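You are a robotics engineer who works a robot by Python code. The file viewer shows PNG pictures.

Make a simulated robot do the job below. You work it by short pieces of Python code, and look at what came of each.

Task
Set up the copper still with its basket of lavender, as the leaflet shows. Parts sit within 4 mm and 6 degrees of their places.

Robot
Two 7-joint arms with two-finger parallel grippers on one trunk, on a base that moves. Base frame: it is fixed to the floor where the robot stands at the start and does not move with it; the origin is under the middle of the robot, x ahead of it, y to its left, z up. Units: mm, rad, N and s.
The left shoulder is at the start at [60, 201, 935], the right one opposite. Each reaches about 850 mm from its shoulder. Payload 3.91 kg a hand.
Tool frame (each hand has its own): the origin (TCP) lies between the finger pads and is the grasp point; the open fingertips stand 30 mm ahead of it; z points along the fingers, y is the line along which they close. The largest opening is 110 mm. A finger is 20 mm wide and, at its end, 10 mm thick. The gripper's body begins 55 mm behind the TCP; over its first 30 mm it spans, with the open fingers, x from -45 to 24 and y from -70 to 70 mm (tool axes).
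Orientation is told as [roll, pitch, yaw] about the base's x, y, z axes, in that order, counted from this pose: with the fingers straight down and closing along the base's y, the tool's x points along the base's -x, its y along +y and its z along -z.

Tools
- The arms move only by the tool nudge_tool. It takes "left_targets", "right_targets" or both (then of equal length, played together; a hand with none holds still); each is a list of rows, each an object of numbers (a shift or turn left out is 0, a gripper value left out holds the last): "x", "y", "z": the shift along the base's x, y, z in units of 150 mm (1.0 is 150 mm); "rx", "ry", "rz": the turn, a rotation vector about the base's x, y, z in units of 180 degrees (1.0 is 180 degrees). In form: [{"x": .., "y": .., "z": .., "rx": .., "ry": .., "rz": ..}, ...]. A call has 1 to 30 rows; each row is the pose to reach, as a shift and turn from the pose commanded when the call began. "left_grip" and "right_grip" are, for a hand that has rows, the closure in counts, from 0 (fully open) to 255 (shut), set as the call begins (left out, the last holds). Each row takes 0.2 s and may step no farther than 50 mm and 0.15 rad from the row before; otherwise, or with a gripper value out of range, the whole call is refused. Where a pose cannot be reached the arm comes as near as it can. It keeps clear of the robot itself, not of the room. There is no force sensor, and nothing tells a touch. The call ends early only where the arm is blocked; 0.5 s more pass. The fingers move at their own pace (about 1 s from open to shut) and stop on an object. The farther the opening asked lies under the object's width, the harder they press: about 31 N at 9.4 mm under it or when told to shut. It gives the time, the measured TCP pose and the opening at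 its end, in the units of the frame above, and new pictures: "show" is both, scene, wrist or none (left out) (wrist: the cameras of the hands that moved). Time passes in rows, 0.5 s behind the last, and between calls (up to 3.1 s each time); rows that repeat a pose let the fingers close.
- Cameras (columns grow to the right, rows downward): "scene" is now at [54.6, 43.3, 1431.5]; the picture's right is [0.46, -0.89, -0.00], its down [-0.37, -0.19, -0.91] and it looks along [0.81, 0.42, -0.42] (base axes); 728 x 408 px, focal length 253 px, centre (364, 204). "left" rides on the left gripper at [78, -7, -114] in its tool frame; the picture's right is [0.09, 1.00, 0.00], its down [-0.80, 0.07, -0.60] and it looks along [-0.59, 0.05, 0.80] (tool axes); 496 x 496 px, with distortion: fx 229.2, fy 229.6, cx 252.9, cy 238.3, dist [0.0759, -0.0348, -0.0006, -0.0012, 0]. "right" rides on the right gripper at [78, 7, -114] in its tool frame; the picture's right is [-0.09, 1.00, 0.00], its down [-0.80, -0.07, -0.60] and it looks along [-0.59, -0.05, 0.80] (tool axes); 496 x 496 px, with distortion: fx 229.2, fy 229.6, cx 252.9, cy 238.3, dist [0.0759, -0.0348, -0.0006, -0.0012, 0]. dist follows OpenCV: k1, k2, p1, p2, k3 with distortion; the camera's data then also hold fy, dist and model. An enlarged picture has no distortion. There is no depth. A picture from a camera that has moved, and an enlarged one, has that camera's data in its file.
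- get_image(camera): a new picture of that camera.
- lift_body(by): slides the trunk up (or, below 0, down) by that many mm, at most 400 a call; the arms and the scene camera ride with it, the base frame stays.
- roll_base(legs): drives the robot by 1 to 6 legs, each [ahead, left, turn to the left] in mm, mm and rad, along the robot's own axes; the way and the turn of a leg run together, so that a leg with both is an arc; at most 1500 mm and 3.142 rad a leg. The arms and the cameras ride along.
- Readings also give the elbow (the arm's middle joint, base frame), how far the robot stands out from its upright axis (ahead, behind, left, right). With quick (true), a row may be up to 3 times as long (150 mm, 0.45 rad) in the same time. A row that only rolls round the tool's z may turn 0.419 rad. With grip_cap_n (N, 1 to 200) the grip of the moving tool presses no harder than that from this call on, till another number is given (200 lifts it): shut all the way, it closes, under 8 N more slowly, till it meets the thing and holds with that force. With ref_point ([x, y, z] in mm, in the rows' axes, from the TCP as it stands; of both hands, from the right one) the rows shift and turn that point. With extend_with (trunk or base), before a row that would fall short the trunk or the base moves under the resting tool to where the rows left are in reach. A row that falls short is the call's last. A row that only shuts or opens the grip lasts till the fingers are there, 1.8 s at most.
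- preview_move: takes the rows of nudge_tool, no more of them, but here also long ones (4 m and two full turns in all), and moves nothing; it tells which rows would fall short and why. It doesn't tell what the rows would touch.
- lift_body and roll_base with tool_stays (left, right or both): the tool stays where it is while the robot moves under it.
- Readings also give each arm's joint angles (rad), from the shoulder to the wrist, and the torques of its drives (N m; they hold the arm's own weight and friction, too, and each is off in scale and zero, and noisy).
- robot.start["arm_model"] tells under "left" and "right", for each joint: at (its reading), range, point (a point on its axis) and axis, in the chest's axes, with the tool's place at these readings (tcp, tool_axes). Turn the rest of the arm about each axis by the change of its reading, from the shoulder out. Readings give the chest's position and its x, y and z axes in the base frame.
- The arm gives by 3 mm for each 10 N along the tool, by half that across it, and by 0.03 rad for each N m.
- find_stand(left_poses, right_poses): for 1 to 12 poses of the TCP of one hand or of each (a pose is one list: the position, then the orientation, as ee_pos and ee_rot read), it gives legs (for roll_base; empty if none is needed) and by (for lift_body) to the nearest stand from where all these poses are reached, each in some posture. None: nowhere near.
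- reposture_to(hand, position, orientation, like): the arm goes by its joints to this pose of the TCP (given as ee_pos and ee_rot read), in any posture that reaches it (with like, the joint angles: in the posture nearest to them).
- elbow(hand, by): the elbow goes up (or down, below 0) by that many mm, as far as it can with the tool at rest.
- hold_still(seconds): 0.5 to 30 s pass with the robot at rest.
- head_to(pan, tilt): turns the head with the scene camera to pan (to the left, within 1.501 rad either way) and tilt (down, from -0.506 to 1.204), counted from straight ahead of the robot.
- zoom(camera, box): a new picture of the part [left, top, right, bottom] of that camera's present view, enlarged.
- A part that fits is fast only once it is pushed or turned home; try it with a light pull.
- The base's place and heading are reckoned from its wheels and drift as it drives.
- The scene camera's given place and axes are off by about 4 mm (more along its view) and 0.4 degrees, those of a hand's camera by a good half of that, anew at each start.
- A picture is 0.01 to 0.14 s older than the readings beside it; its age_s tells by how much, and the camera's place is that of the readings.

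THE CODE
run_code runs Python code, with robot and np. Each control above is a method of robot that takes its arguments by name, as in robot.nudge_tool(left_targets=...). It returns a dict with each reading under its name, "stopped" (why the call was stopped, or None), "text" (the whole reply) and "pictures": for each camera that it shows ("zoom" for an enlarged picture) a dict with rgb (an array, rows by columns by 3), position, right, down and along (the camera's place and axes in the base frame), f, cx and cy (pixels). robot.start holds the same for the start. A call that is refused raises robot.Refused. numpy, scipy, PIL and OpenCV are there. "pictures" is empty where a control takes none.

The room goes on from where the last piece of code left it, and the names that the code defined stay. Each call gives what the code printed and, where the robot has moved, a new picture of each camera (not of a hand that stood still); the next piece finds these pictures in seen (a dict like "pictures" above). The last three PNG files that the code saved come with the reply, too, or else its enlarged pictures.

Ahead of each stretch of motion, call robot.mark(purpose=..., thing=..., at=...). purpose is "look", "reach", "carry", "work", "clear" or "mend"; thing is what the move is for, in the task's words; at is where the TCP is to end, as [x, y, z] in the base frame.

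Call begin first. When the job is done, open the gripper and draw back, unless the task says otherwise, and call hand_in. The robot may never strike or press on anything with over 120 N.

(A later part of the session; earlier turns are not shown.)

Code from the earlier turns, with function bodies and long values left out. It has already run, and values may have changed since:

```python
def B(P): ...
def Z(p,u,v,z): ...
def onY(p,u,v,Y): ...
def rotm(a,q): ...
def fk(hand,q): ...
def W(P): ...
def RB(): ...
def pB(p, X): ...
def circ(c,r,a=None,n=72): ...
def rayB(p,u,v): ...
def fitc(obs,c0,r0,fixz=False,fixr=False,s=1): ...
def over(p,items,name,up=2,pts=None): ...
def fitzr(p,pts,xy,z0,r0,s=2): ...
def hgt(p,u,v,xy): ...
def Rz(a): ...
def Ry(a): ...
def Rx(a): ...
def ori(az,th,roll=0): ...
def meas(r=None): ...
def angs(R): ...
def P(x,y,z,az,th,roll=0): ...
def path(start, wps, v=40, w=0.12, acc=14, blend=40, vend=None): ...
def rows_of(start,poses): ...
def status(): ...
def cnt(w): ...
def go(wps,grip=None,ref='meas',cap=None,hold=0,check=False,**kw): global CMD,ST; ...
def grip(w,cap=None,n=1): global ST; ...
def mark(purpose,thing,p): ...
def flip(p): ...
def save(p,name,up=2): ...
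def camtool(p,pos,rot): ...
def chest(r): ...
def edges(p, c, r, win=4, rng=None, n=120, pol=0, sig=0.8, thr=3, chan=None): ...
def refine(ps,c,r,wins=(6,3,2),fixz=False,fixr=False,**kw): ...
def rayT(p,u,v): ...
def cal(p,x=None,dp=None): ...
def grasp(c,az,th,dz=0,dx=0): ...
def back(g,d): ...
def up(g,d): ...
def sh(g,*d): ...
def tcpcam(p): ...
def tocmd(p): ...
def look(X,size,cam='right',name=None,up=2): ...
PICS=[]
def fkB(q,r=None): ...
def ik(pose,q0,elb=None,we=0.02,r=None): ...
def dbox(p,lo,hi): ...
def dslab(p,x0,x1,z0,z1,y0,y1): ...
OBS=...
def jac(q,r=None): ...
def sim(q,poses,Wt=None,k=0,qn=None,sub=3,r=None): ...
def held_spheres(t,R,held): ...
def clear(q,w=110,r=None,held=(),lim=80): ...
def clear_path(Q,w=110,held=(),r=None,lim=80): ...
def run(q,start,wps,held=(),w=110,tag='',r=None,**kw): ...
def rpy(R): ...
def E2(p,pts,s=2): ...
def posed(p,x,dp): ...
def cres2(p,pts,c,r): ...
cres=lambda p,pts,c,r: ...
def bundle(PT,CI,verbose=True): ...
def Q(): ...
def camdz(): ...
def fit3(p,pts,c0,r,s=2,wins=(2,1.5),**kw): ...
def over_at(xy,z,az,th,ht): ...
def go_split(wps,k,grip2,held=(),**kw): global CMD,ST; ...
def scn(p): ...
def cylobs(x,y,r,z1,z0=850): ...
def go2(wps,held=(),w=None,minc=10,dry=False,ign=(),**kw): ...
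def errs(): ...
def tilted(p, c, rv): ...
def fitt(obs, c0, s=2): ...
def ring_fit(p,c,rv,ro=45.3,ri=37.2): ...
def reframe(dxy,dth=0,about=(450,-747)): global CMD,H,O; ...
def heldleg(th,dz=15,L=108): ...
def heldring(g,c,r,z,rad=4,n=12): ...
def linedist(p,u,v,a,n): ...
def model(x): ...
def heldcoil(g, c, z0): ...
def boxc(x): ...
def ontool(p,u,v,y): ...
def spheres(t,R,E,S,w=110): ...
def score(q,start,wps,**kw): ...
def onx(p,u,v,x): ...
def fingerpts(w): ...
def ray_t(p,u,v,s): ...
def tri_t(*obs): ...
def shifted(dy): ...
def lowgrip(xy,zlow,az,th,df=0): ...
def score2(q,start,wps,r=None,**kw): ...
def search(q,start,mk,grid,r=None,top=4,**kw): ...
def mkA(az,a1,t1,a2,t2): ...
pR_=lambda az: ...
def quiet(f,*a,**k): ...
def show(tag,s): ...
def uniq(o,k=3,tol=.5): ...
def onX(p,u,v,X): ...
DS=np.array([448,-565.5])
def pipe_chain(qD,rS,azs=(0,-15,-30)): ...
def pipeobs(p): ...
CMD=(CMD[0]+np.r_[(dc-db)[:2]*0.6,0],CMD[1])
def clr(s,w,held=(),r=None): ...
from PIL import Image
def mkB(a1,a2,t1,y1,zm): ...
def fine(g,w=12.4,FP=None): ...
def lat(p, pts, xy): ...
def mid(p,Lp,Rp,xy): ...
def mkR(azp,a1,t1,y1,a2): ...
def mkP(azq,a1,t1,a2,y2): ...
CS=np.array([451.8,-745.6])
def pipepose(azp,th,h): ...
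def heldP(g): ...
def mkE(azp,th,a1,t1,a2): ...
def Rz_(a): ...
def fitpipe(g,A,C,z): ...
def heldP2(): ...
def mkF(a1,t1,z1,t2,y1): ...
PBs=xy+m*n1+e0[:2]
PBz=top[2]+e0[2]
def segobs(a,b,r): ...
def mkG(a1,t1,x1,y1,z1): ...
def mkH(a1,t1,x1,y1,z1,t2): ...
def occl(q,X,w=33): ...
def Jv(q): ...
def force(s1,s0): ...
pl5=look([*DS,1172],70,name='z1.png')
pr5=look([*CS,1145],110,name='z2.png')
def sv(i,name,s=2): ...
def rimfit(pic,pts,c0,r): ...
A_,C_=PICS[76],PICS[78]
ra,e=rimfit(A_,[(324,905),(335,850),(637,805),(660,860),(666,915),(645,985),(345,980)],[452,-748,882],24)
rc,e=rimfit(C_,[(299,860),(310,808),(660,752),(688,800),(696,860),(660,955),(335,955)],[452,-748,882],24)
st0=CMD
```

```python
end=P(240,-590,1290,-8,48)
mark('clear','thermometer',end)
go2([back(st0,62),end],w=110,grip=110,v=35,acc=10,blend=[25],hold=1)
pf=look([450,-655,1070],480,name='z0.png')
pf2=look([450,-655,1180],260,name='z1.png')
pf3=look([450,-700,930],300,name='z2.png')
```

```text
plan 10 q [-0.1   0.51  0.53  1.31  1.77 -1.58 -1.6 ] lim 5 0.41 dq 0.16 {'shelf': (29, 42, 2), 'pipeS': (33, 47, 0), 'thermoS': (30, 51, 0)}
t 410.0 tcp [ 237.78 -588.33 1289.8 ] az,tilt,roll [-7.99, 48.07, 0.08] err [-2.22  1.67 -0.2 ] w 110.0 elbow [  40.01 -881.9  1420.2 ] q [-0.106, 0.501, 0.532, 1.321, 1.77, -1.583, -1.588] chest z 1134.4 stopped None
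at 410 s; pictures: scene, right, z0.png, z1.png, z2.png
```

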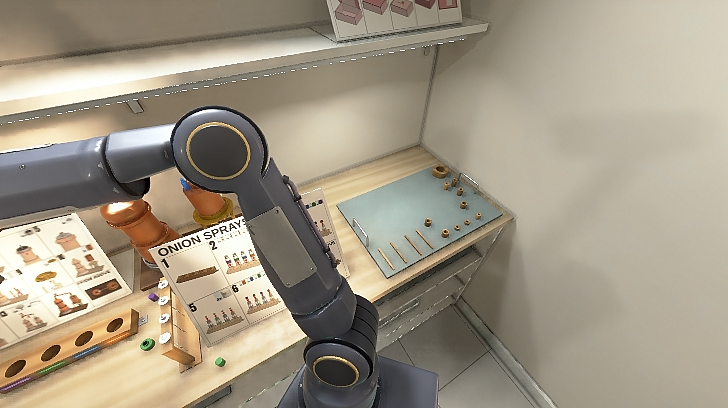

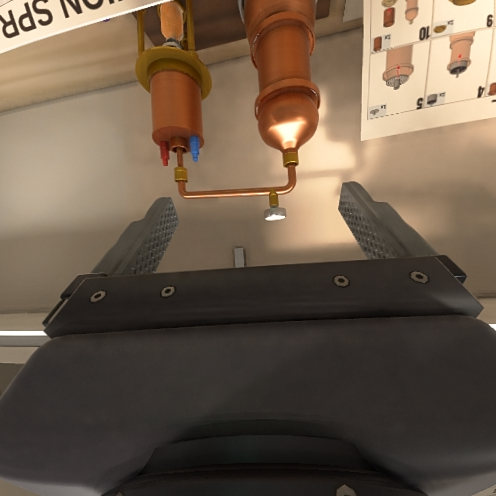

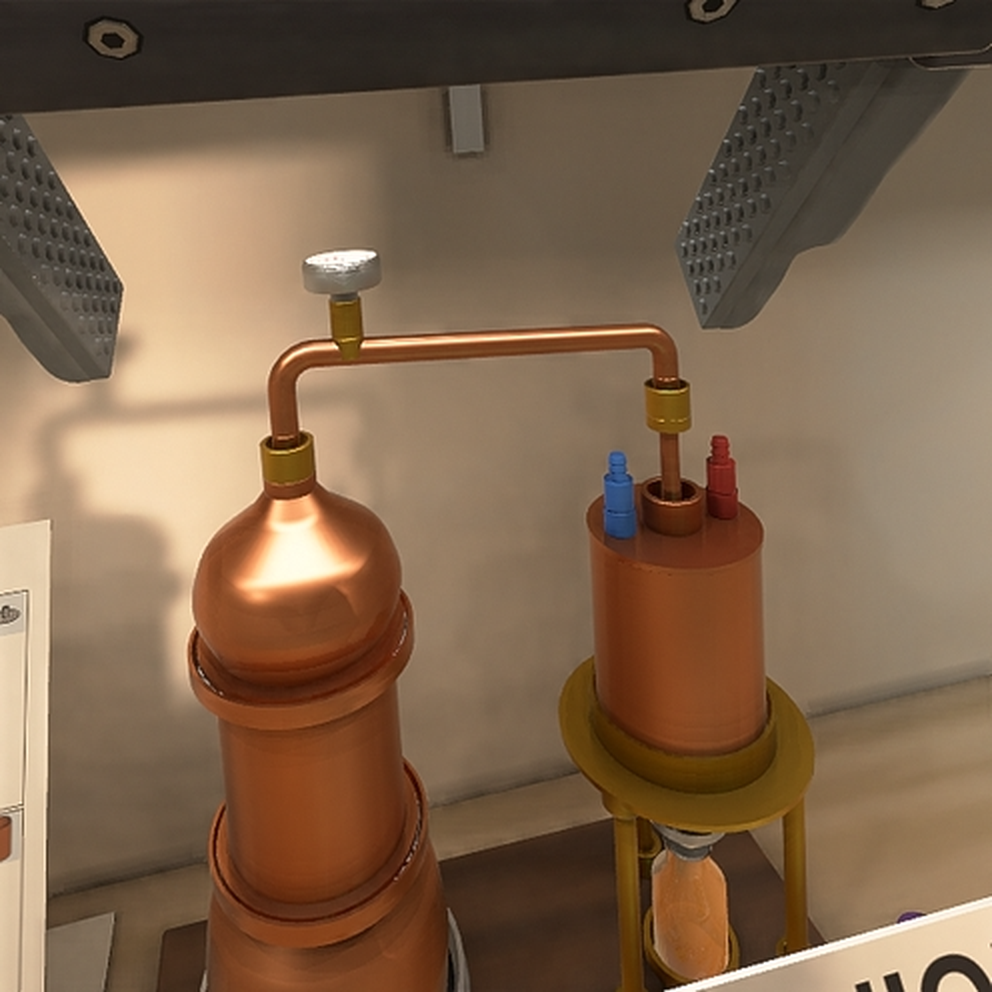

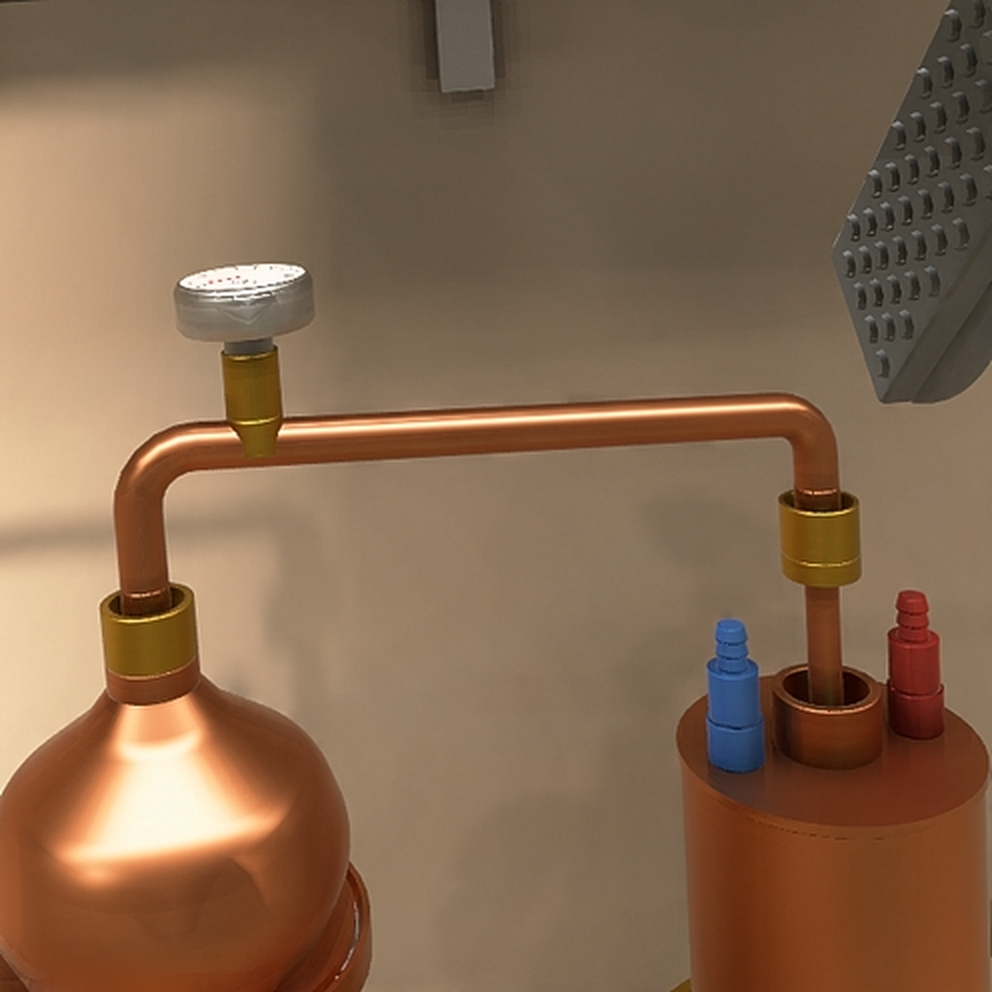

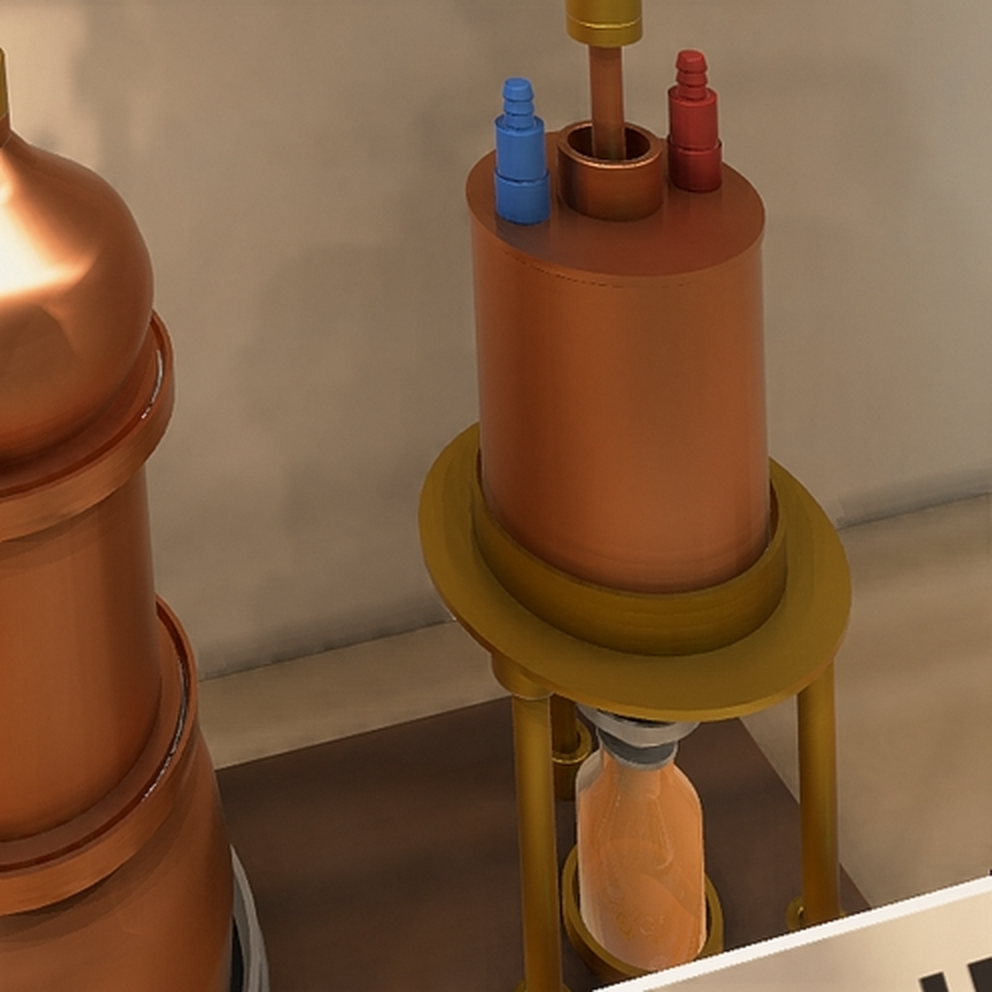

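```python
print('pipe right leg vs coil socket (view 56 deg off X)')
mid(pr5,[(377,155),(392,268)],[(500,160),(523,275)],CS-[-2.4,1.9]);mid(pr5,[(357,290),(390,450)],[(586,290),(622,465)],CS-[-2.4,1.9])
print('pipe left leg vs dome socket')
mid(pl5,[(360,230),(367,620)],[(535,220),(551,590)],DS-[-2.4,1.9]);mid(pl5,[(283,630),(288,870)],[(636,570),(647,800)],DS-[-2.4,1.9])
print('left stack, front view: dome socket, dome, column top flange, column, pot flange')
c=DS-[-2.2,1.7]
for Lp,Rp in[([(260,455)],[(314,450)]),([(193,600)],[(401,565)]),([(189,670)],[(413,630)]),([(220,740),(230,850)],[(399,710),(405,830)]),([(209,860)],[(429,815)])]: mid(pf,Lp,Rp,c)
print('right stack: coil socket, can, plate, bottle')
c=CS-[-2.2,1.7]
for Lp,Rp in[([(566,15)],[(641,12)]),([(471,240),(482,480)],[(763,260),(770,520)]),([(418,510)],[(852,600)]),([(578,800),(581,900)],[(704,820),(707,920)])]: mid(pf3,Lp,Rp,c)
s_=robot.zoom(camera='scene',box=[0,190,380,403])['pictures']['zoom'];Image.fromarray(s_['rgb']).resize((1456,816),Image.LANCZOS).save('z0.png')
s_=robot.zoom(camera='scene',box=[300,135,560,281])['pictures']['zoom'];Image.fromarray(s_['rgb']).resize((1456,816),Image.LANCZOS).save('z1.png')
Image.fromarray(robot.start['pictures']['scene']['rgb']).resize((1456,816),Image.LANCZOS).save('z2.png')
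```

```text
pipe right leg vs coil socket (view 56 deg off X)
  L [[4.56, 1180.59], [5.31, 1169.02]] R [[-6.78, 1180.17], [-6.62, 1168.72]] dia 11.64 mid [-1.11 -0.66]
  L [[9.06, 1166.71], [8.93, 1150.76]] R [[-11.89, 1167.53], [-11.65, 1150.9]] dia 20.77 mid [-1.42 -1.36]
pipe left leg vs dome socket
  L [[4.74, 1191.58], [4.89, 1168.27]] R [[-7.02, 1190.67], [-7.01, 1168.06]] dia 11.83 mid [-1.14 -1.06]
  L [[10.13, 1168.84], [10.04, 1155.6]] R [[-12.66, 1168.61], [-12.59, 1155.36]] dia 22.71 mid [-1.27 -1.27]
left stack, front view: dome socket, dome, column top flange, column, pot flange
  L [[10.15, 1166.1]] R [[-12.79, 1164.9]] dia 22.94 mid [-1.32]
  L [[42.98, 1109.96]] R [[-46.62, 1109.69]] dia 89.6 mid [-1.82]
  L [[47.32, 1080.31]] R [[-49.83, 1079.3]] dia 97.15 mid [-1.25]
  L [[37.61, 1044.44], [37.89, 992.94]] R [[-41.0, 1041.42], [-39.67, 982.93]] dia 78.08 mid [-1.7  -0.89]
  L [[46.91, 992.73]] R [[-51.02, 990.32]] dia 97.93 mid [-2.06]
right stack: coil socket, can, plate, bottle
  L [[9.14, 1155.35]] R [[-11.24, 1157.16]] dia 20.37 mid [-1.05]
  L [[38.89, 1087.17], [39.2, 1011.82]] R [[-40.96, 1089.05], [-40.78, 1011.89]] dia 79.92 mid [-1.03 -0.79]
  L [[58.56, 1003.06]] R [[-61.1, 995.63]] dia 119.67 mid [-1.27]
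  L [[15.46, 909.09], [15.89, 875.59]] R [[-20.4, 911.2], [-20.25, 878.55]] dia 36.0 mid [-2.47 -2.18]
at 410 s; pictures: z0.png, z1.png, z2.png
```

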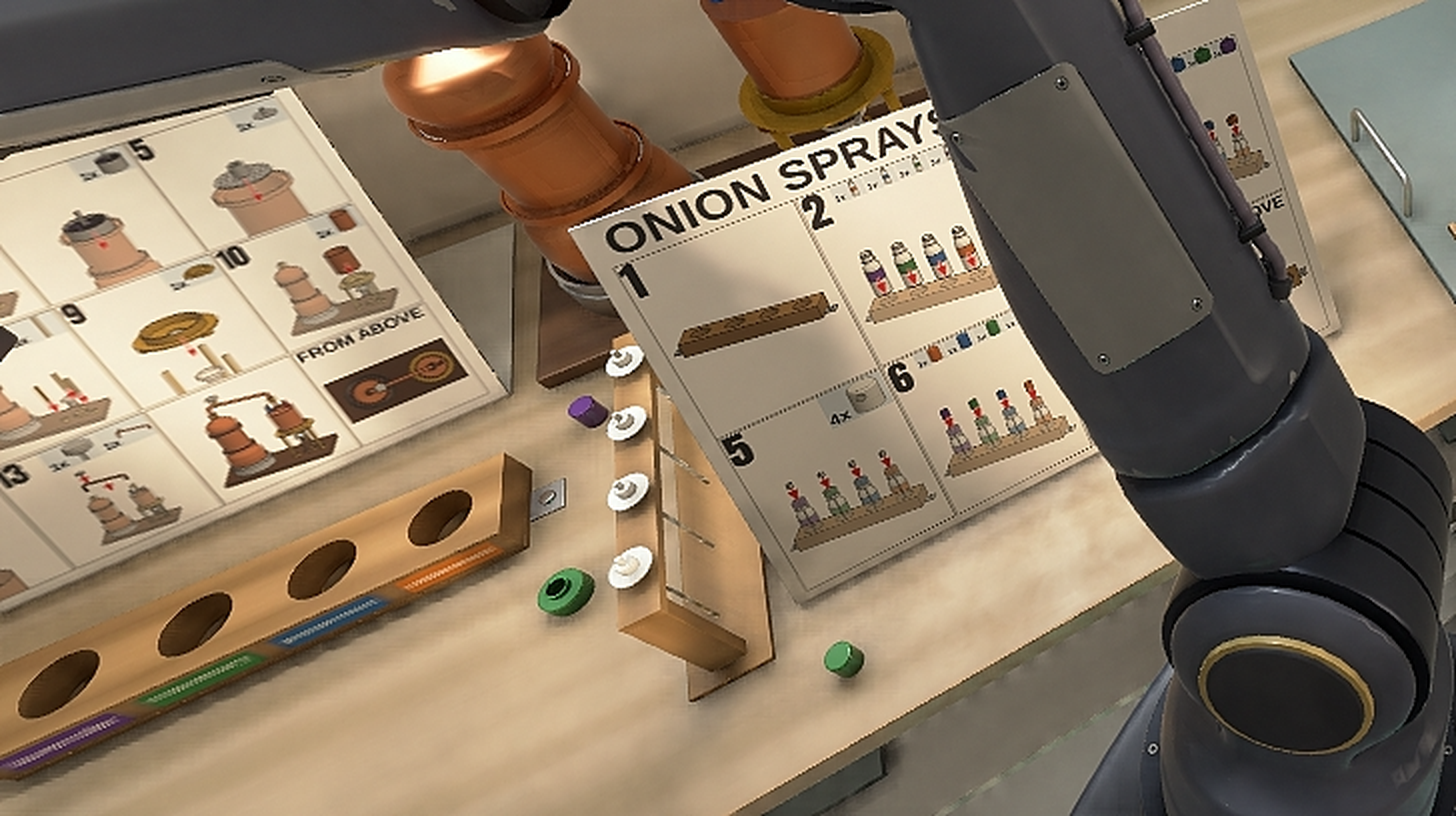

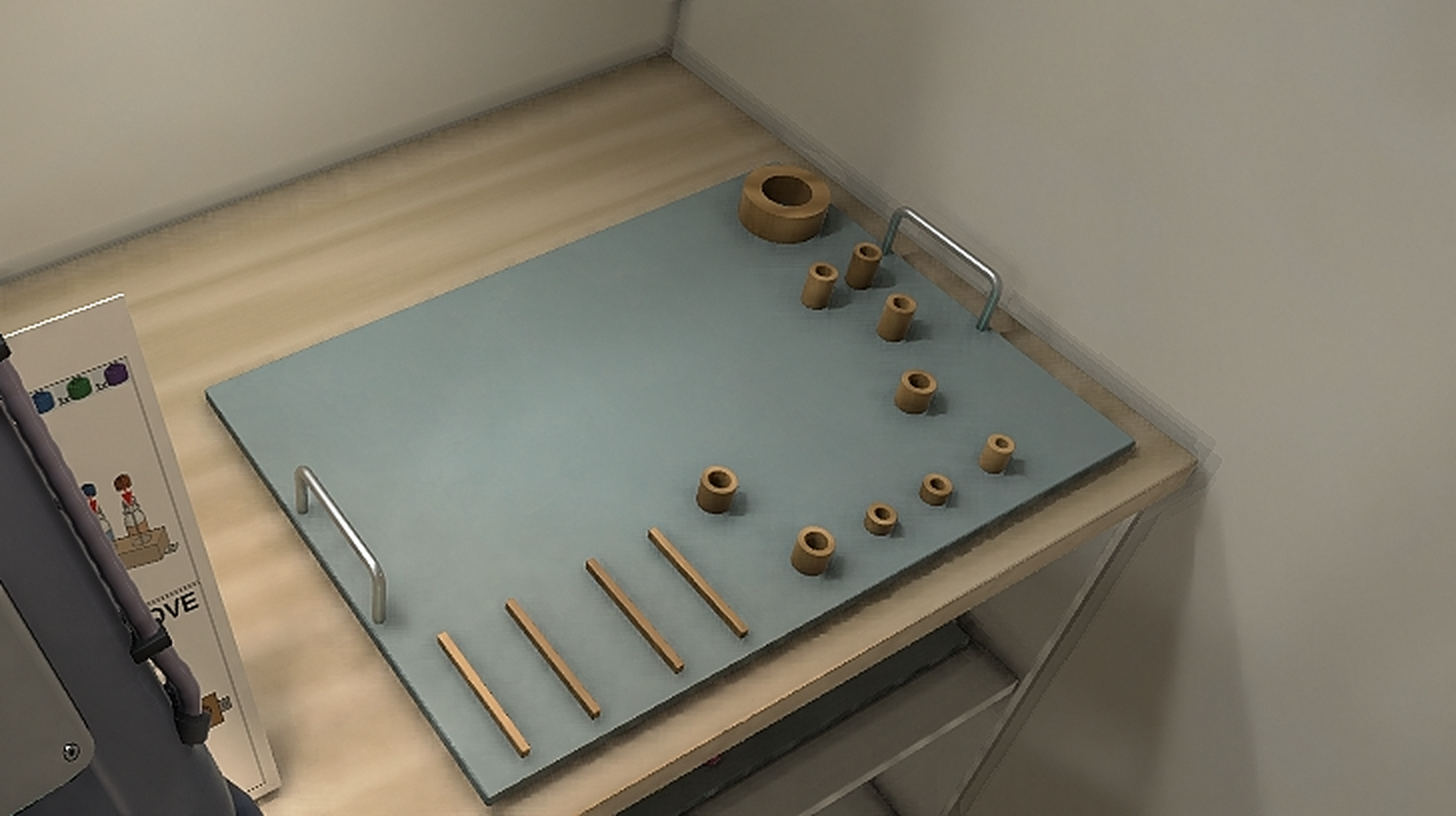

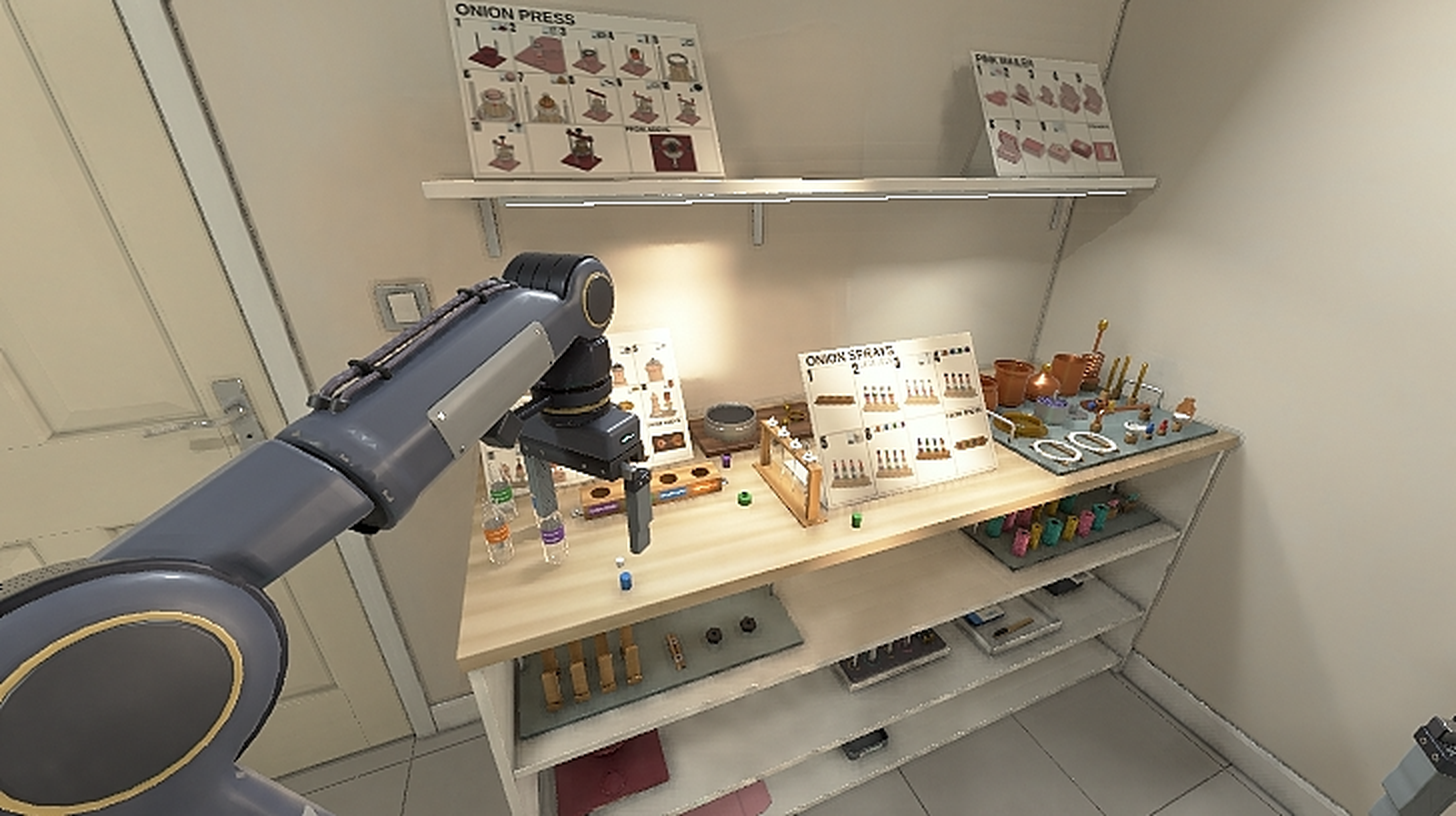

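```python
from scipy.ndimage import map_coordinates
def sil(pic,xy,r,zs):
    o=B(pic['position']);d=np.array(xy)-o[:2];d/=np.linalg.norm(d);n=np.array([-d[1],d[0]]);im=pic['rgb'].astype(float);out=[]
    for z in zs:
        e=[]
        for sg in(1,-1):
            s=np.linspace(sg*r-2.2,sg*r+2.2,221);uv=pB(pic,np.c_[xy[0]+s*n[0],xy[1]+s*n[1],z+0*s])
            v=map_coordinates(im[...,2],[uv[:,1],uv[:,0]],order=3);gd=np.abs(np.gradient(v));k=gd.argmax();w=slice(max(0,k-12),k+13);e.append((s[w]*gd[w]).sum()/gd[w].sum())
        out.append((z,(e[0]+e[1])/2,e[0]-e[1]))
    out=np.array(out);a=np.polyfit(out[:,0]-np.mean(zs),out[:,1],1)
    return 'lean %.2f deg, offset %.2f, dia %.2f, bearing %.0f'%(np.degrees(a[0]),a[1],out[:,2].mean(),np.degrees(np.arctan2(d[1],d[0])))
before=[x for x in PICS if x['t']==398.5 and x['cam']=='right'][0];after=[x for x in PICS if x['t']==407.4 and x['cam']=='right'][0]
print('socket before',sil(before,(450.2,-598.6),6.9,np.linspace(1215,1227,25)))
print('socket after ',sil(after,(450.2,-598.6),6.9,np.linspace(1215,1227,25)))
print('left leg     ',sil(pl5,(450.2,-568.5),5.95,np.linspace(1177,1190,25)),'| dome socket',sil(pl5,(450.2,-568.5),11.4,np.linspace(1157,1167,25)))
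print('right leg    ',sil(pr5,(453.1,-748.3),5.95,np.linspace(1173,1180,25)),'| coil socket',sil(pr5,(453.1,-748.3),10.4,np.linspace(1152,1166,25)))
```

```text
socket before lean 0.19 deg, offset 0.08, dia 13.73, bearing -27
socket after  lean -0.02 deg, offset 0.55, dia 13.63, bearing -28
left leg      lean 0.09 deg, offset 0.06, dia 11.75, bearing -16 | dome socket lean 0.01 deg, offset -0.06, dia 22.87, bearing -16
right leg     lean -1.16 deg, offset 0.63, dia 11.71, bearing -58 | coil socket lean -0.19 deg, offset -0.01, dia 20.88, bearing -58
at 410 s; pictures: none, as the robot has not moved
```

Request:
hand_in()

```text
Handed in.
```

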